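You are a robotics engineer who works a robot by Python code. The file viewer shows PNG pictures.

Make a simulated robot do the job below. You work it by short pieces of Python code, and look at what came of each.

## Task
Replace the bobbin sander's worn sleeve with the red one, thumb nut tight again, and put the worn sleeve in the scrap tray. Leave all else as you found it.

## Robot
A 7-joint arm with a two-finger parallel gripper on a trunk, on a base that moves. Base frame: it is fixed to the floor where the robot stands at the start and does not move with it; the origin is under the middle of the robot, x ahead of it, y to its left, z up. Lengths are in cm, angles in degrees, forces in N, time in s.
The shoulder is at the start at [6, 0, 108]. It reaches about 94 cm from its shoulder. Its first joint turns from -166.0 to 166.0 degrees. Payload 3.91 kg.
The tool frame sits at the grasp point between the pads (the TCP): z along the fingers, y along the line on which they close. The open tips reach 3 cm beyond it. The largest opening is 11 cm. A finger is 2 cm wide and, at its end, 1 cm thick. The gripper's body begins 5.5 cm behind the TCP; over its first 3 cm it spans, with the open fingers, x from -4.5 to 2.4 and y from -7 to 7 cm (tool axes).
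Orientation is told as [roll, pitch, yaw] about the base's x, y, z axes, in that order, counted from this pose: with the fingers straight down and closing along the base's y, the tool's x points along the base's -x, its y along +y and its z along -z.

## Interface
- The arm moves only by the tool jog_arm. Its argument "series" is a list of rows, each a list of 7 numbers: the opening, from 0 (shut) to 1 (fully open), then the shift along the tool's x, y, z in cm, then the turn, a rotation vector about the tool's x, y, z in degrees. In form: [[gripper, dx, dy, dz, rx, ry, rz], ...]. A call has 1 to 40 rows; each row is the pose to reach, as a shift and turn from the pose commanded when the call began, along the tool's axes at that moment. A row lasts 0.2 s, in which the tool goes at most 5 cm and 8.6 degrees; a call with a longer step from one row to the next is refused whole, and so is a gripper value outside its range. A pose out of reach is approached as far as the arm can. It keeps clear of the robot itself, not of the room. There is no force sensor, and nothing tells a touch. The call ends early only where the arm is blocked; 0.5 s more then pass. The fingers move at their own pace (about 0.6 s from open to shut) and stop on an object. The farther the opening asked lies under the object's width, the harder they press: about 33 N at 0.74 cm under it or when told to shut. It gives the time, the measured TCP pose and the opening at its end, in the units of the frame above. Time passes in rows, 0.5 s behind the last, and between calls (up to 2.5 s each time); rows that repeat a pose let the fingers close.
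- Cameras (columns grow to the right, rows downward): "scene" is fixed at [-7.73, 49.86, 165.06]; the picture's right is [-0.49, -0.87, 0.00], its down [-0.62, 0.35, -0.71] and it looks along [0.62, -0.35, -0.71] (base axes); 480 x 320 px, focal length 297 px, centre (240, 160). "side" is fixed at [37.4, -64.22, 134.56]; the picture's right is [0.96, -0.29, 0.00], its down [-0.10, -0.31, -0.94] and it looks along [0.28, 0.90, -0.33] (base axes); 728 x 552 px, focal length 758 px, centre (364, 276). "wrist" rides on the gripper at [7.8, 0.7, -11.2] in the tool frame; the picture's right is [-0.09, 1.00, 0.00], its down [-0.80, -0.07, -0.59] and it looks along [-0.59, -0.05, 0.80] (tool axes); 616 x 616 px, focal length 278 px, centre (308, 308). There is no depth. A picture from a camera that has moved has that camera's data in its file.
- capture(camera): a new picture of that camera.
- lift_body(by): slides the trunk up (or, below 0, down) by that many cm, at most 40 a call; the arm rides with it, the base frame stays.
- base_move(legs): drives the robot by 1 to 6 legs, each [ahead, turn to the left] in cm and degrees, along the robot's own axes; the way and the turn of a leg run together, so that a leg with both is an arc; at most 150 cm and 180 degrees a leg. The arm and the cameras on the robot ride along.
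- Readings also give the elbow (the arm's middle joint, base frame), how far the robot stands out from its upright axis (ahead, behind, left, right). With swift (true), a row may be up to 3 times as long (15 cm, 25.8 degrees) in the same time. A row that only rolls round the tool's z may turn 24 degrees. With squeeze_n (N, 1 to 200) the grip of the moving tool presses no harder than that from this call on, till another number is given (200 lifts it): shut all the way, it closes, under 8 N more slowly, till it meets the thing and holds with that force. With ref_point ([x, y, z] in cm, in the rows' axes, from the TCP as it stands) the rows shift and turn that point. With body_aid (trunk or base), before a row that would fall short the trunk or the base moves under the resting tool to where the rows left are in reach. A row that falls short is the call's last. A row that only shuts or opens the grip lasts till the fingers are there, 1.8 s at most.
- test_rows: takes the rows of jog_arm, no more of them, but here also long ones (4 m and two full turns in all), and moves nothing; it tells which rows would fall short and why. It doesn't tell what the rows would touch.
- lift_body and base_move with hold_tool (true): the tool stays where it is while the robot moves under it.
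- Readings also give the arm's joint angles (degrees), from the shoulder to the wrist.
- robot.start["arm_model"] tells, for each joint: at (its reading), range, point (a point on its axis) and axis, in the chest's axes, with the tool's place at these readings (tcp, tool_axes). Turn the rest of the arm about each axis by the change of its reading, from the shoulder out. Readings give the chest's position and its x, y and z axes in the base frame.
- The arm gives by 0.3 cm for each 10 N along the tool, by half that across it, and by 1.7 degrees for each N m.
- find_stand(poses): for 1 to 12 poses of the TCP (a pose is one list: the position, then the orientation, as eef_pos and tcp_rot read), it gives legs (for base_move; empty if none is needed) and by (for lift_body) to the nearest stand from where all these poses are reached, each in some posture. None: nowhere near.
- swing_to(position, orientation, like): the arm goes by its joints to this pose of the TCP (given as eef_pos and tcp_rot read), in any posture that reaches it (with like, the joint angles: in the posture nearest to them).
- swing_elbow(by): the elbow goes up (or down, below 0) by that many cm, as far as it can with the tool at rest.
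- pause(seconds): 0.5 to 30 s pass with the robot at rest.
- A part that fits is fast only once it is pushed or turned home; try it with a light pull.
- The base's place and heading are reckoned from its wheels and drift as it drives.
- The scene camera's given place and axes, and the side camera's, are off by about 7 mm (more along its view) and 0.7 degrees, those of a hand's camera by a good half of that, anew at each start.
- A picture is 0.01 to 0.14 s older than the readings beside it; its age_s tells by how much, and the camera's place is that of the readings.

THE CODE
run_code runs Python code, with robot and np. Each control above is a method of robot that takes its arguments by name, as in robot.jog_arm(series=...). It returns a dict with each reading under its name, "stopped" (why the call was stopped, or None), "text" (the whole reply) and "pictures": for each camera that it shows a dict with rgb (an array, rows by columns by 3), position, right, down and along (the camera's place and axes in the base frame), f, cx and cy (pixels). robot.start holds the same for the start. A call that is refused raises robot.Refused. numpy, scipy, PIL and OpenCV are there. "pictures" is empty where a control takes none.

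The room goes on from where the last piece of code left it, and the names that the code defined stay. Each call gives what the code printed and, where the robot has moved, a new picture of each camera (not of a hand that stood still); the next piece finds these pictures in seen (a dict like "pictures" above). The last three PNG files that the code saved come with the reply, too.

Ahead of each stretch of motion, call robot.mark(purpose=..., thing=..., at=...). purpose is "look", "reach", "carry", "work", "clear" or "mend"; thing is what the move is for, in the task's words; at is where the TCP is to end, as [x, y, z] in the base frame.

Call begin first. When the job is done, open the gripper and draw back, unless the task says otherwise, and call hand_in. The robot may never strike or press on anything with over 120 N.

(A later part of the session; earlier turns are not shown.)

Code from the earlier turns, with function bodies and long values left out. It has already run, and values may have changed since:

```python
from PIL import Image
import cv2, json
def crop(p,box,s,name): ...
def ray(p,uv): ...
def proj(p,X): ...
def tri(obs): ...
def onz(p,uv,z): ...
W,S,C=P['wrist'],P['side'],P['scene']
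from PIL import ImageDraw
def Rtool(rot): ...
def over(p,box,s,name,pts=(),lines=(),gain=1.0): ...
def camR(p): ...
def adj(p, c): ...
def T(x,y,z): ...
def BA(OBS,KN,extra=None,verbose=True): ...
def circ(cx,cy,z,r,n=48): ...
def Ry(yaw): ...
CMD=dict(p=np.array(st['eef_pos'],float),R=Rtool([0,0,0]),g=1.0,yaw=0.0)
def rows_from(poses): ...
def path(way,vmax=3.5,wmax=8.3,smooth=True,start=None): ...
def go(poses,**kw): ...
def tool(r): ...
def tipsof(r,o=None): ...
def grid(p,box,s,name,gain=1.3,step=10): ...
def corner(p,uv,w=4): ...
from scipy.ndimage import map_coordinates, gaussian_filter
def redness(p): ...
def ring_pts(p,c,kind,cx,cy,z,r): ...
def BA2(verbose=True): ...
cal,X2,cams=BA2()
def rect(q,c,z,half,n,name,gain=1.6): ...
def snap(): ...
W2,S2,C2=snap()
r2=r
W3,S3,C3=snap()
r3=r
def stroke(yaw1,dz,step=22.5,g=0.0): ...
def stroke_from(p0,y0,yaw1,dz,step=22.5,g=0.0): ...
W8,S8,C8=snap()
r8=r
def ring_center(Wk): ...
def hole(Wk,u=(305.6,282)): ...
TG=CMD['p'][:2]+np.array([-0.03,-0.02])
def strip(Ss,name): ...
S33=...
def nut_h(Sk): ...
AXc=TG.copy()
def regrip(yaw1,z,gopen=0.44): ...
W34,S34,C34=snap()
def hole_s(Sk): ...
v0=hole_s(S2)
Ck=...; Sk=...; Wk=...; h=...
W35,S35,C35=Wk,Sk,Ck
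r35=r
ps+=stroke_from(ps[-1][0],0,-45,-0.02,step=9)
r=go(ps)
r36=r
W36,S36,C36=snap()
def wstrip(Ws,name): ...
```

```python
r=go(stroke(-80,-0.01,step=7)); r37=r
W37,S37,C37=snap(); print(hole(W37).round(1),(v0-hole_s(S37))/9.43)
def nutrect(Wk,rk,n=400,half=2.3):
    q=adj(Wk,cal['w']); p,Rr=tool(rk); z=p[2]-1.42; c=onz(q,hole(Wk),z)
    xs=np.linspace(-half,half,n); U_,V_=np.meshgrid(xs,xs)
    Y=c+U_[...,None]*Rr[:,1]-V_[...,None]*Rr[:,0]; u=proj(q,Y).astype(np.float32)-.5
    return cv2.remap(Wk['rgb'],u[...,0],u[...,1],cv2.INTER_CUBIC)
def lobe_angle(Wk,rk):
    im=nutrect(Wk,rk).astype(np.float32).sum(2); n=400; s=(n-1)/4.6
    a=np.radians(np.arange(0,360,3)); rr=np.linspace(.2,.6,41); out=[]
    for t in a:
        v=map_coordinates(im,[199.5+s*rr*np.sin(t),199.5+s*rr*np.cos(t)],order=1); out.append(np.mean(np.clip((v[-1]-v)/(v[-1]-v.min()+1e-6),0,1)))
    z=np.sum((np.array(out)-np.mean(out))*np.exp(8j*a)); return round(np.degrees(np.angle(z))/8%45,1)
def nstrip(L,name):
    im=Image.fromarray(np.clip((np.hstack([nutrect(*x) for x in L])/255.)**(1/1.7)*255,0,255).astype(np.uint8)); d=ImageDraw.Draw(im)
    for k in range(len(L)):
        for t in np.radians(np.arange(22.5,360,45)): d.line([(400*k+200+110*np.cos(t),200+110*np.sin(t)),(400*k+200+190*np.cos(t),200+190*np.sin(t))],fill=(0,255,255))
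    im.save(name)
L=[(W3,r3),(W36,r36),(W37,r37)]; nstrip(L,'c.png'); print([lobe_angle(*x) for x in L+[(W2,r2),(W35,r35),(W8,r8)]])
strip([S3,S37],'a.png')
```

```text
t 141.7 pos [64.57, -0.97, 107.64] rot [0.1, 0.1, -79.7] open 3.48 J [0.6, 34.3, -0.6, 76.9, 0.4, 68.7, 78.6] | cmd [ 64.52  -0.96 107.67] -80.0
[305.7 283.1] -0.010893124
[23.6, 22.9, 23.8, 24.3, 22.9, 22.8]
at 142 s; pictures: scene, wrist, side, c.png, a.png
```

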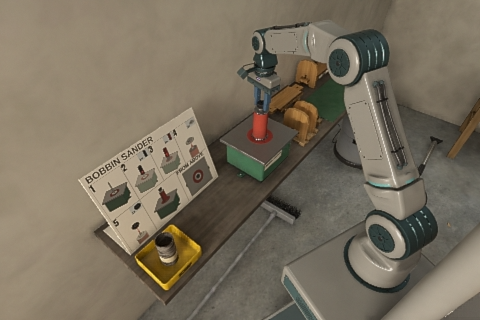

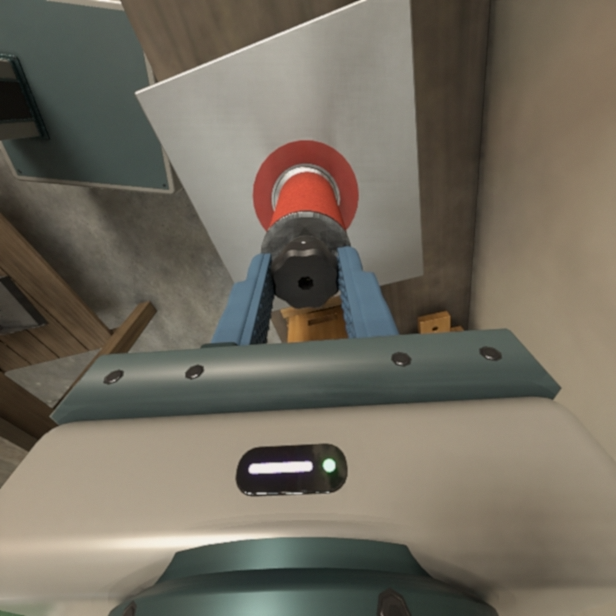

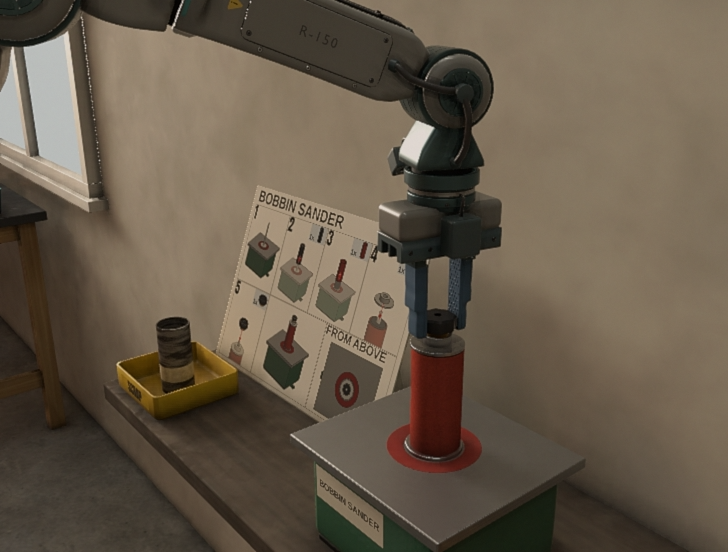

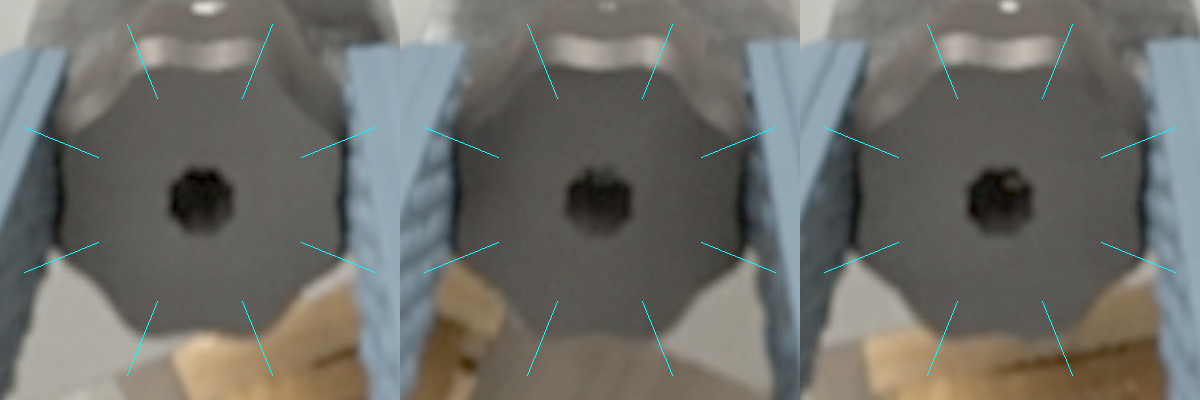

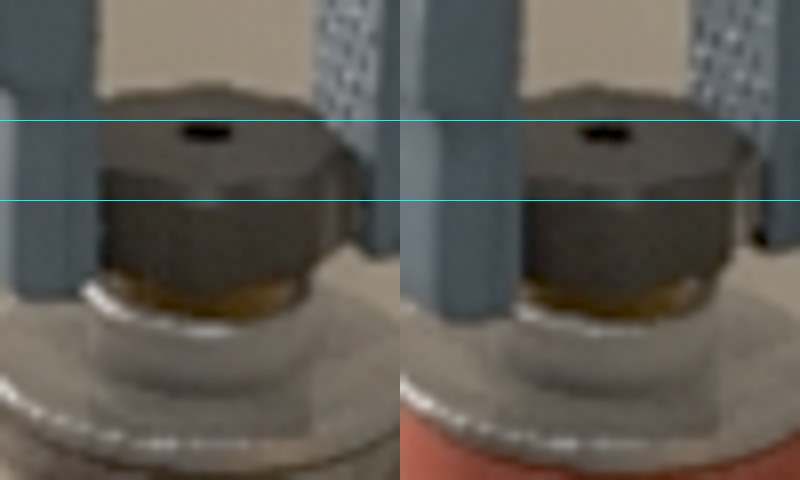

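```python
r=go(stroke(-105,-0.005,step=6.3)); r38=r
W38,S38,C38=snap(); print(hole(W38).round(1),(v0-hole_s(S38))/9.43)
L=[(W3,r3),(W37,r37),(W38,r38)]; nstrip(L,'c.png'); print([lobe_angle(*x) for x in L])
strip([S3,S37,S38],'a.png')
```

```text
t 142.8 pos [64.39, -1.08, 107.66] rot [-0.1, 0.1, -104.8] open 3.44 J [-2.8, 34.5, -6.2, 76.8, 3.8, 69.0, 101.1] | cmd [ 64.52  -0.96 107.66] -105.0
[304.9 278.7] -0.0195662
[23.6, 23.8, 10.3]
at 143 s; pictures: scene, wrist, side, c.png, a.png
```

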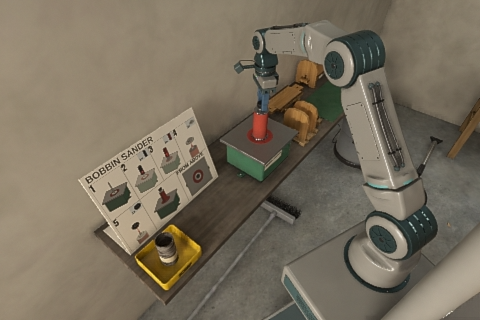

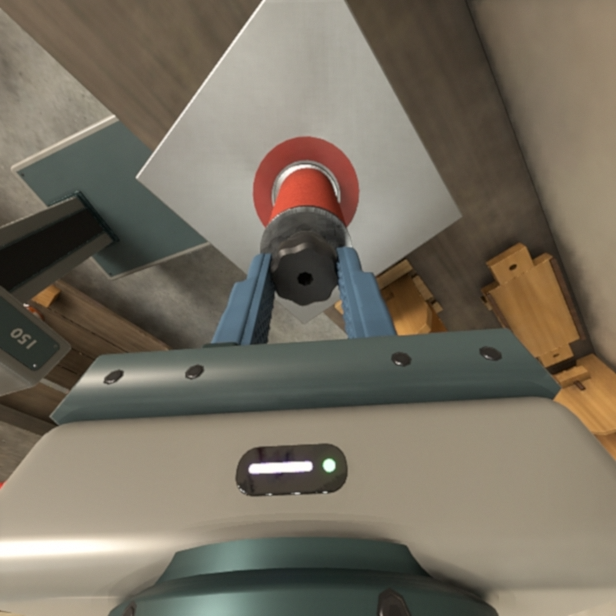

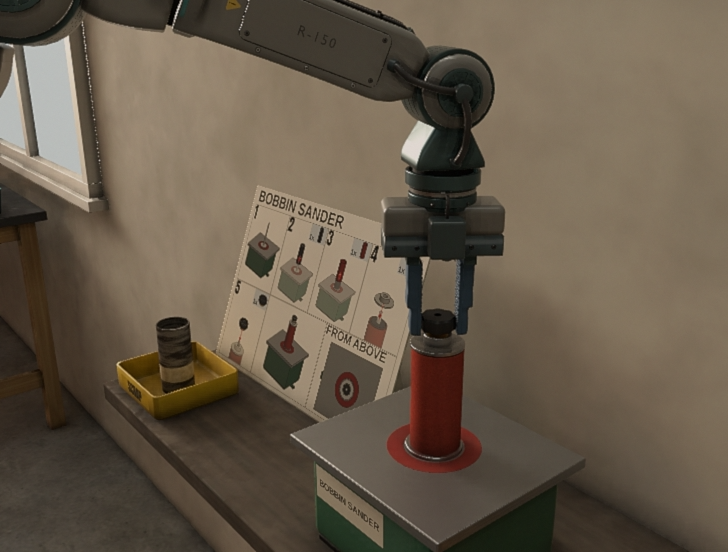

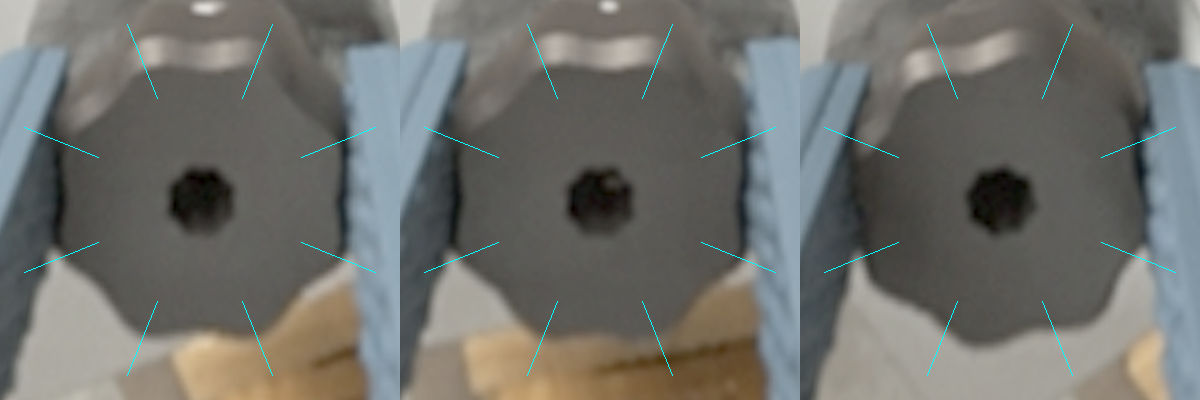

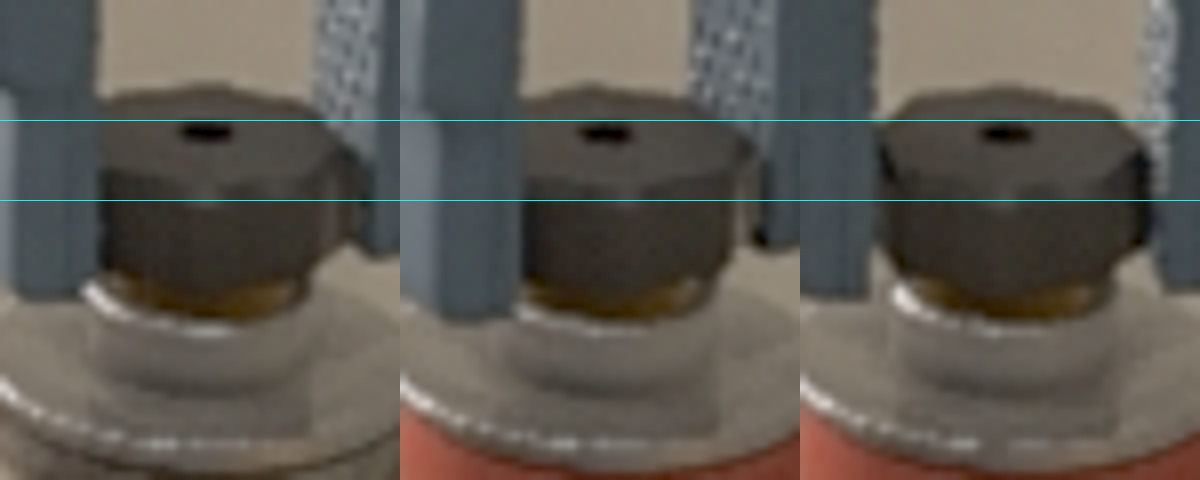

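```python
robot.mark(purpose='clear',thing='thumb nut',at=[56,-1,122])
p0=CMD['p'].copy(); y0=CMD['yaw']
ps=[(p0,y0,0.5)]+path([((p0[0],p0[1],113),y0,0.8),((56,-1,122),y0,1.0)],vmax=3.5,start=(p0,y0,0.5))
r=go(ps); r39=r
W39,S39,C39=snap()
print((v0-hole_s(S39))/9.43)
ims=[np.array(Image.fromarray(c['rgb']).crop((385,295,490,480)).resize((578,1018),Image.BICUBIC)) for c in (S,S39)]
Image.fromarray(np.clip((np.hstack(ims)/255.)**(1/1.5)*255,0,255).astype(np.uint8)).save('a.png')
ims=[np.array(Image.fromarray(c['rgb']).crop((70,40,380,320)).resize((620,560),Image.BICUBIC)) for c in (C,C39)]
Image.fromarray(np.hstack(ims)).save('b.png')
d=np.abs(cv2.GaussianBlur(S['rgb'],(0,0),1).astype(float)-cv2.GaussianBlur(S39['rgb'],(0,0),1)).sum(2)
Image.fromarray(np.clip(d*3,0,255).astype(np.uint8)).save('c.png')
```

```text
t 145.1 pos [56.06, -1.07, 122.02] rot [0.3, 0.0, -104.9] open 10.79 J [-4.4, 17.2, -7.5, 80.2, 2.3, 82.4, 101.9] | cmd [ 56.  -1. 122.] -105.0
-0.011876936
at 145 s; pictures: scene, wrist, side, a.png, b.png, c.png
```

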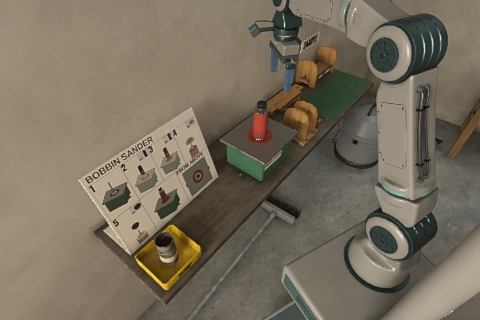

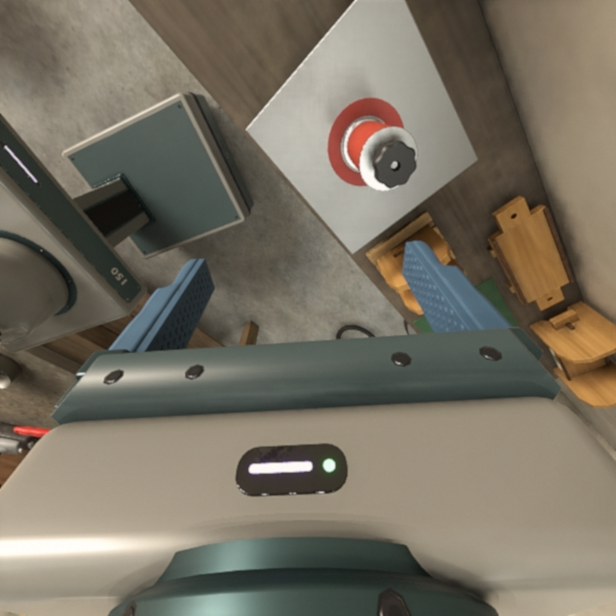

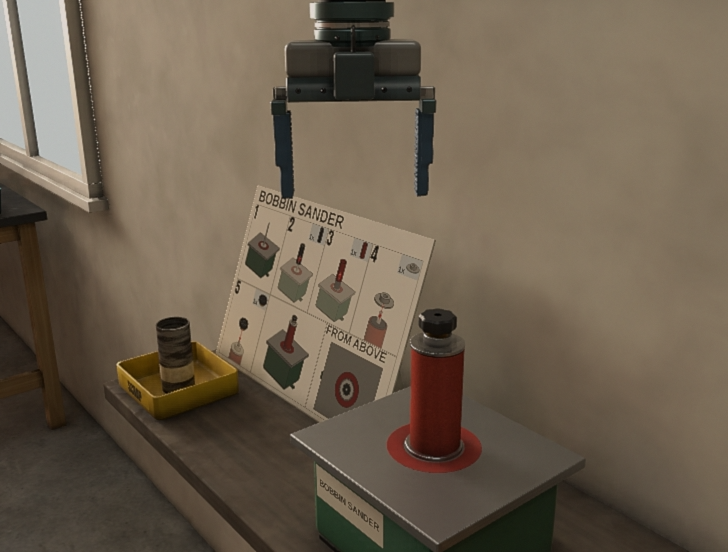

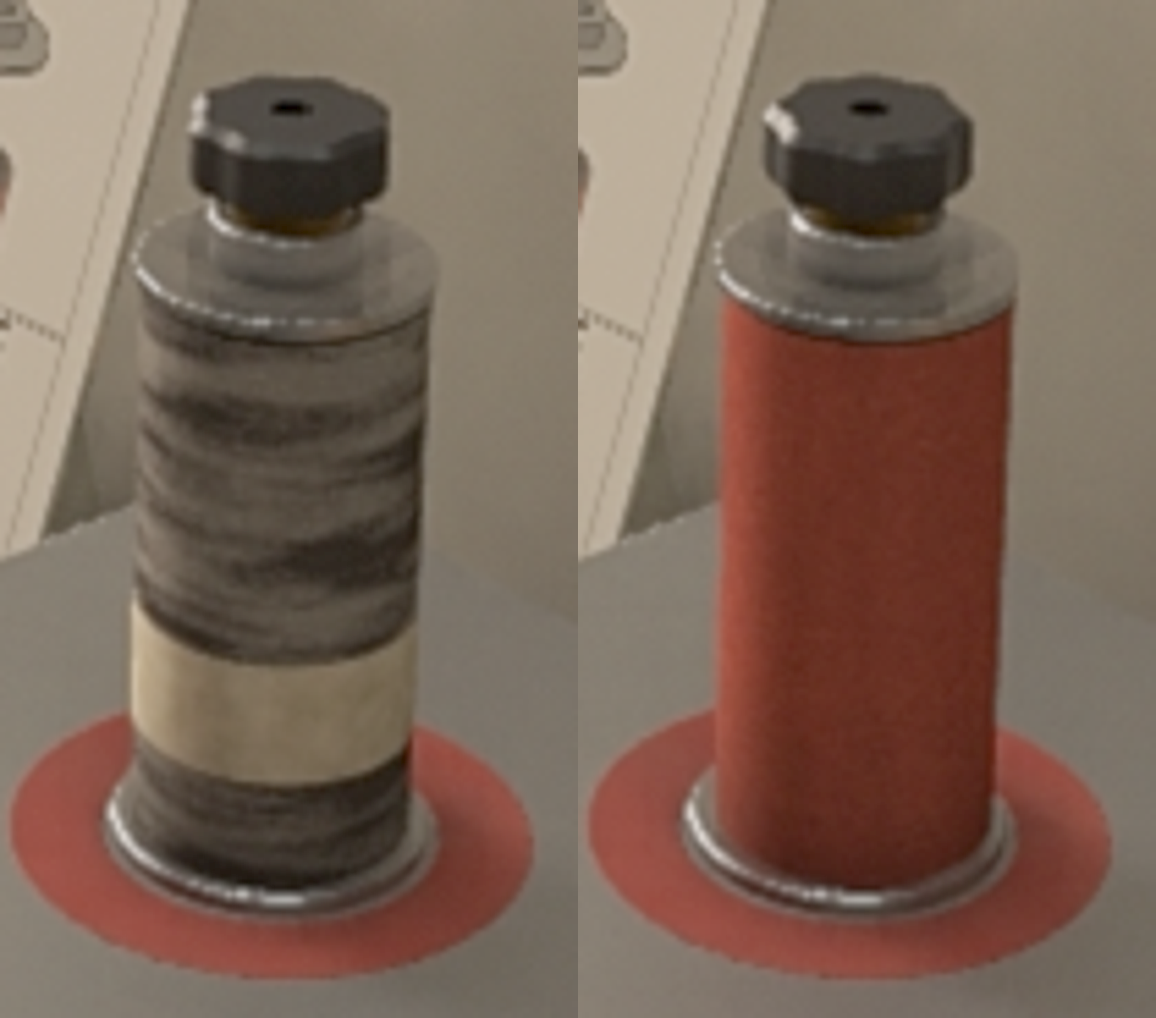

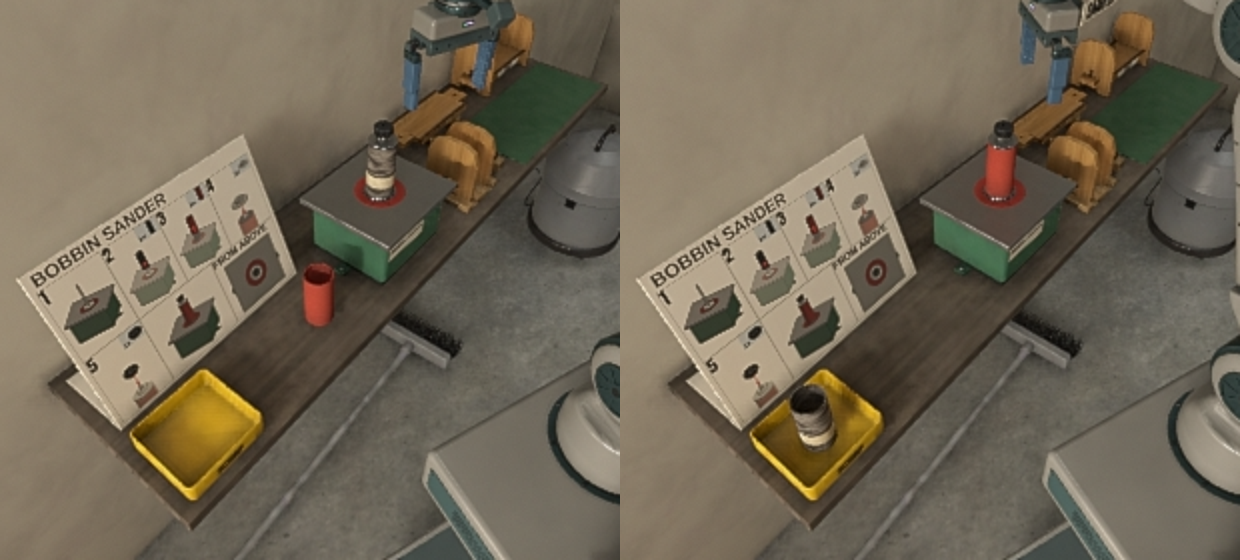

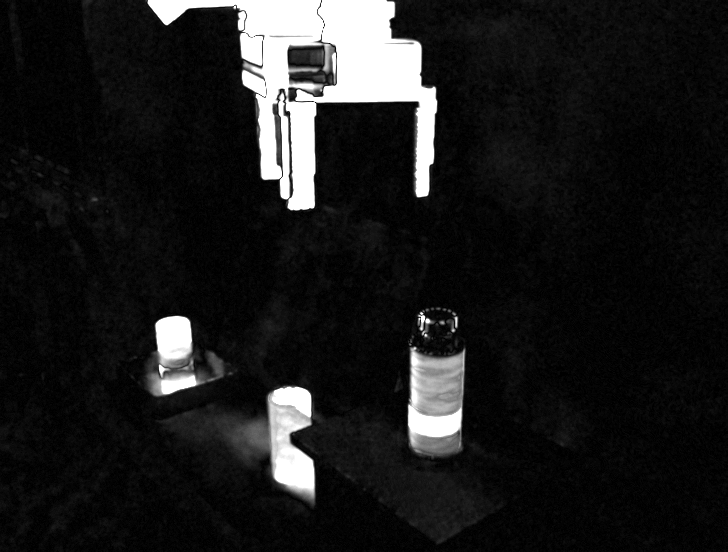

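Request:
hand_in()

```text
Handed in.
```

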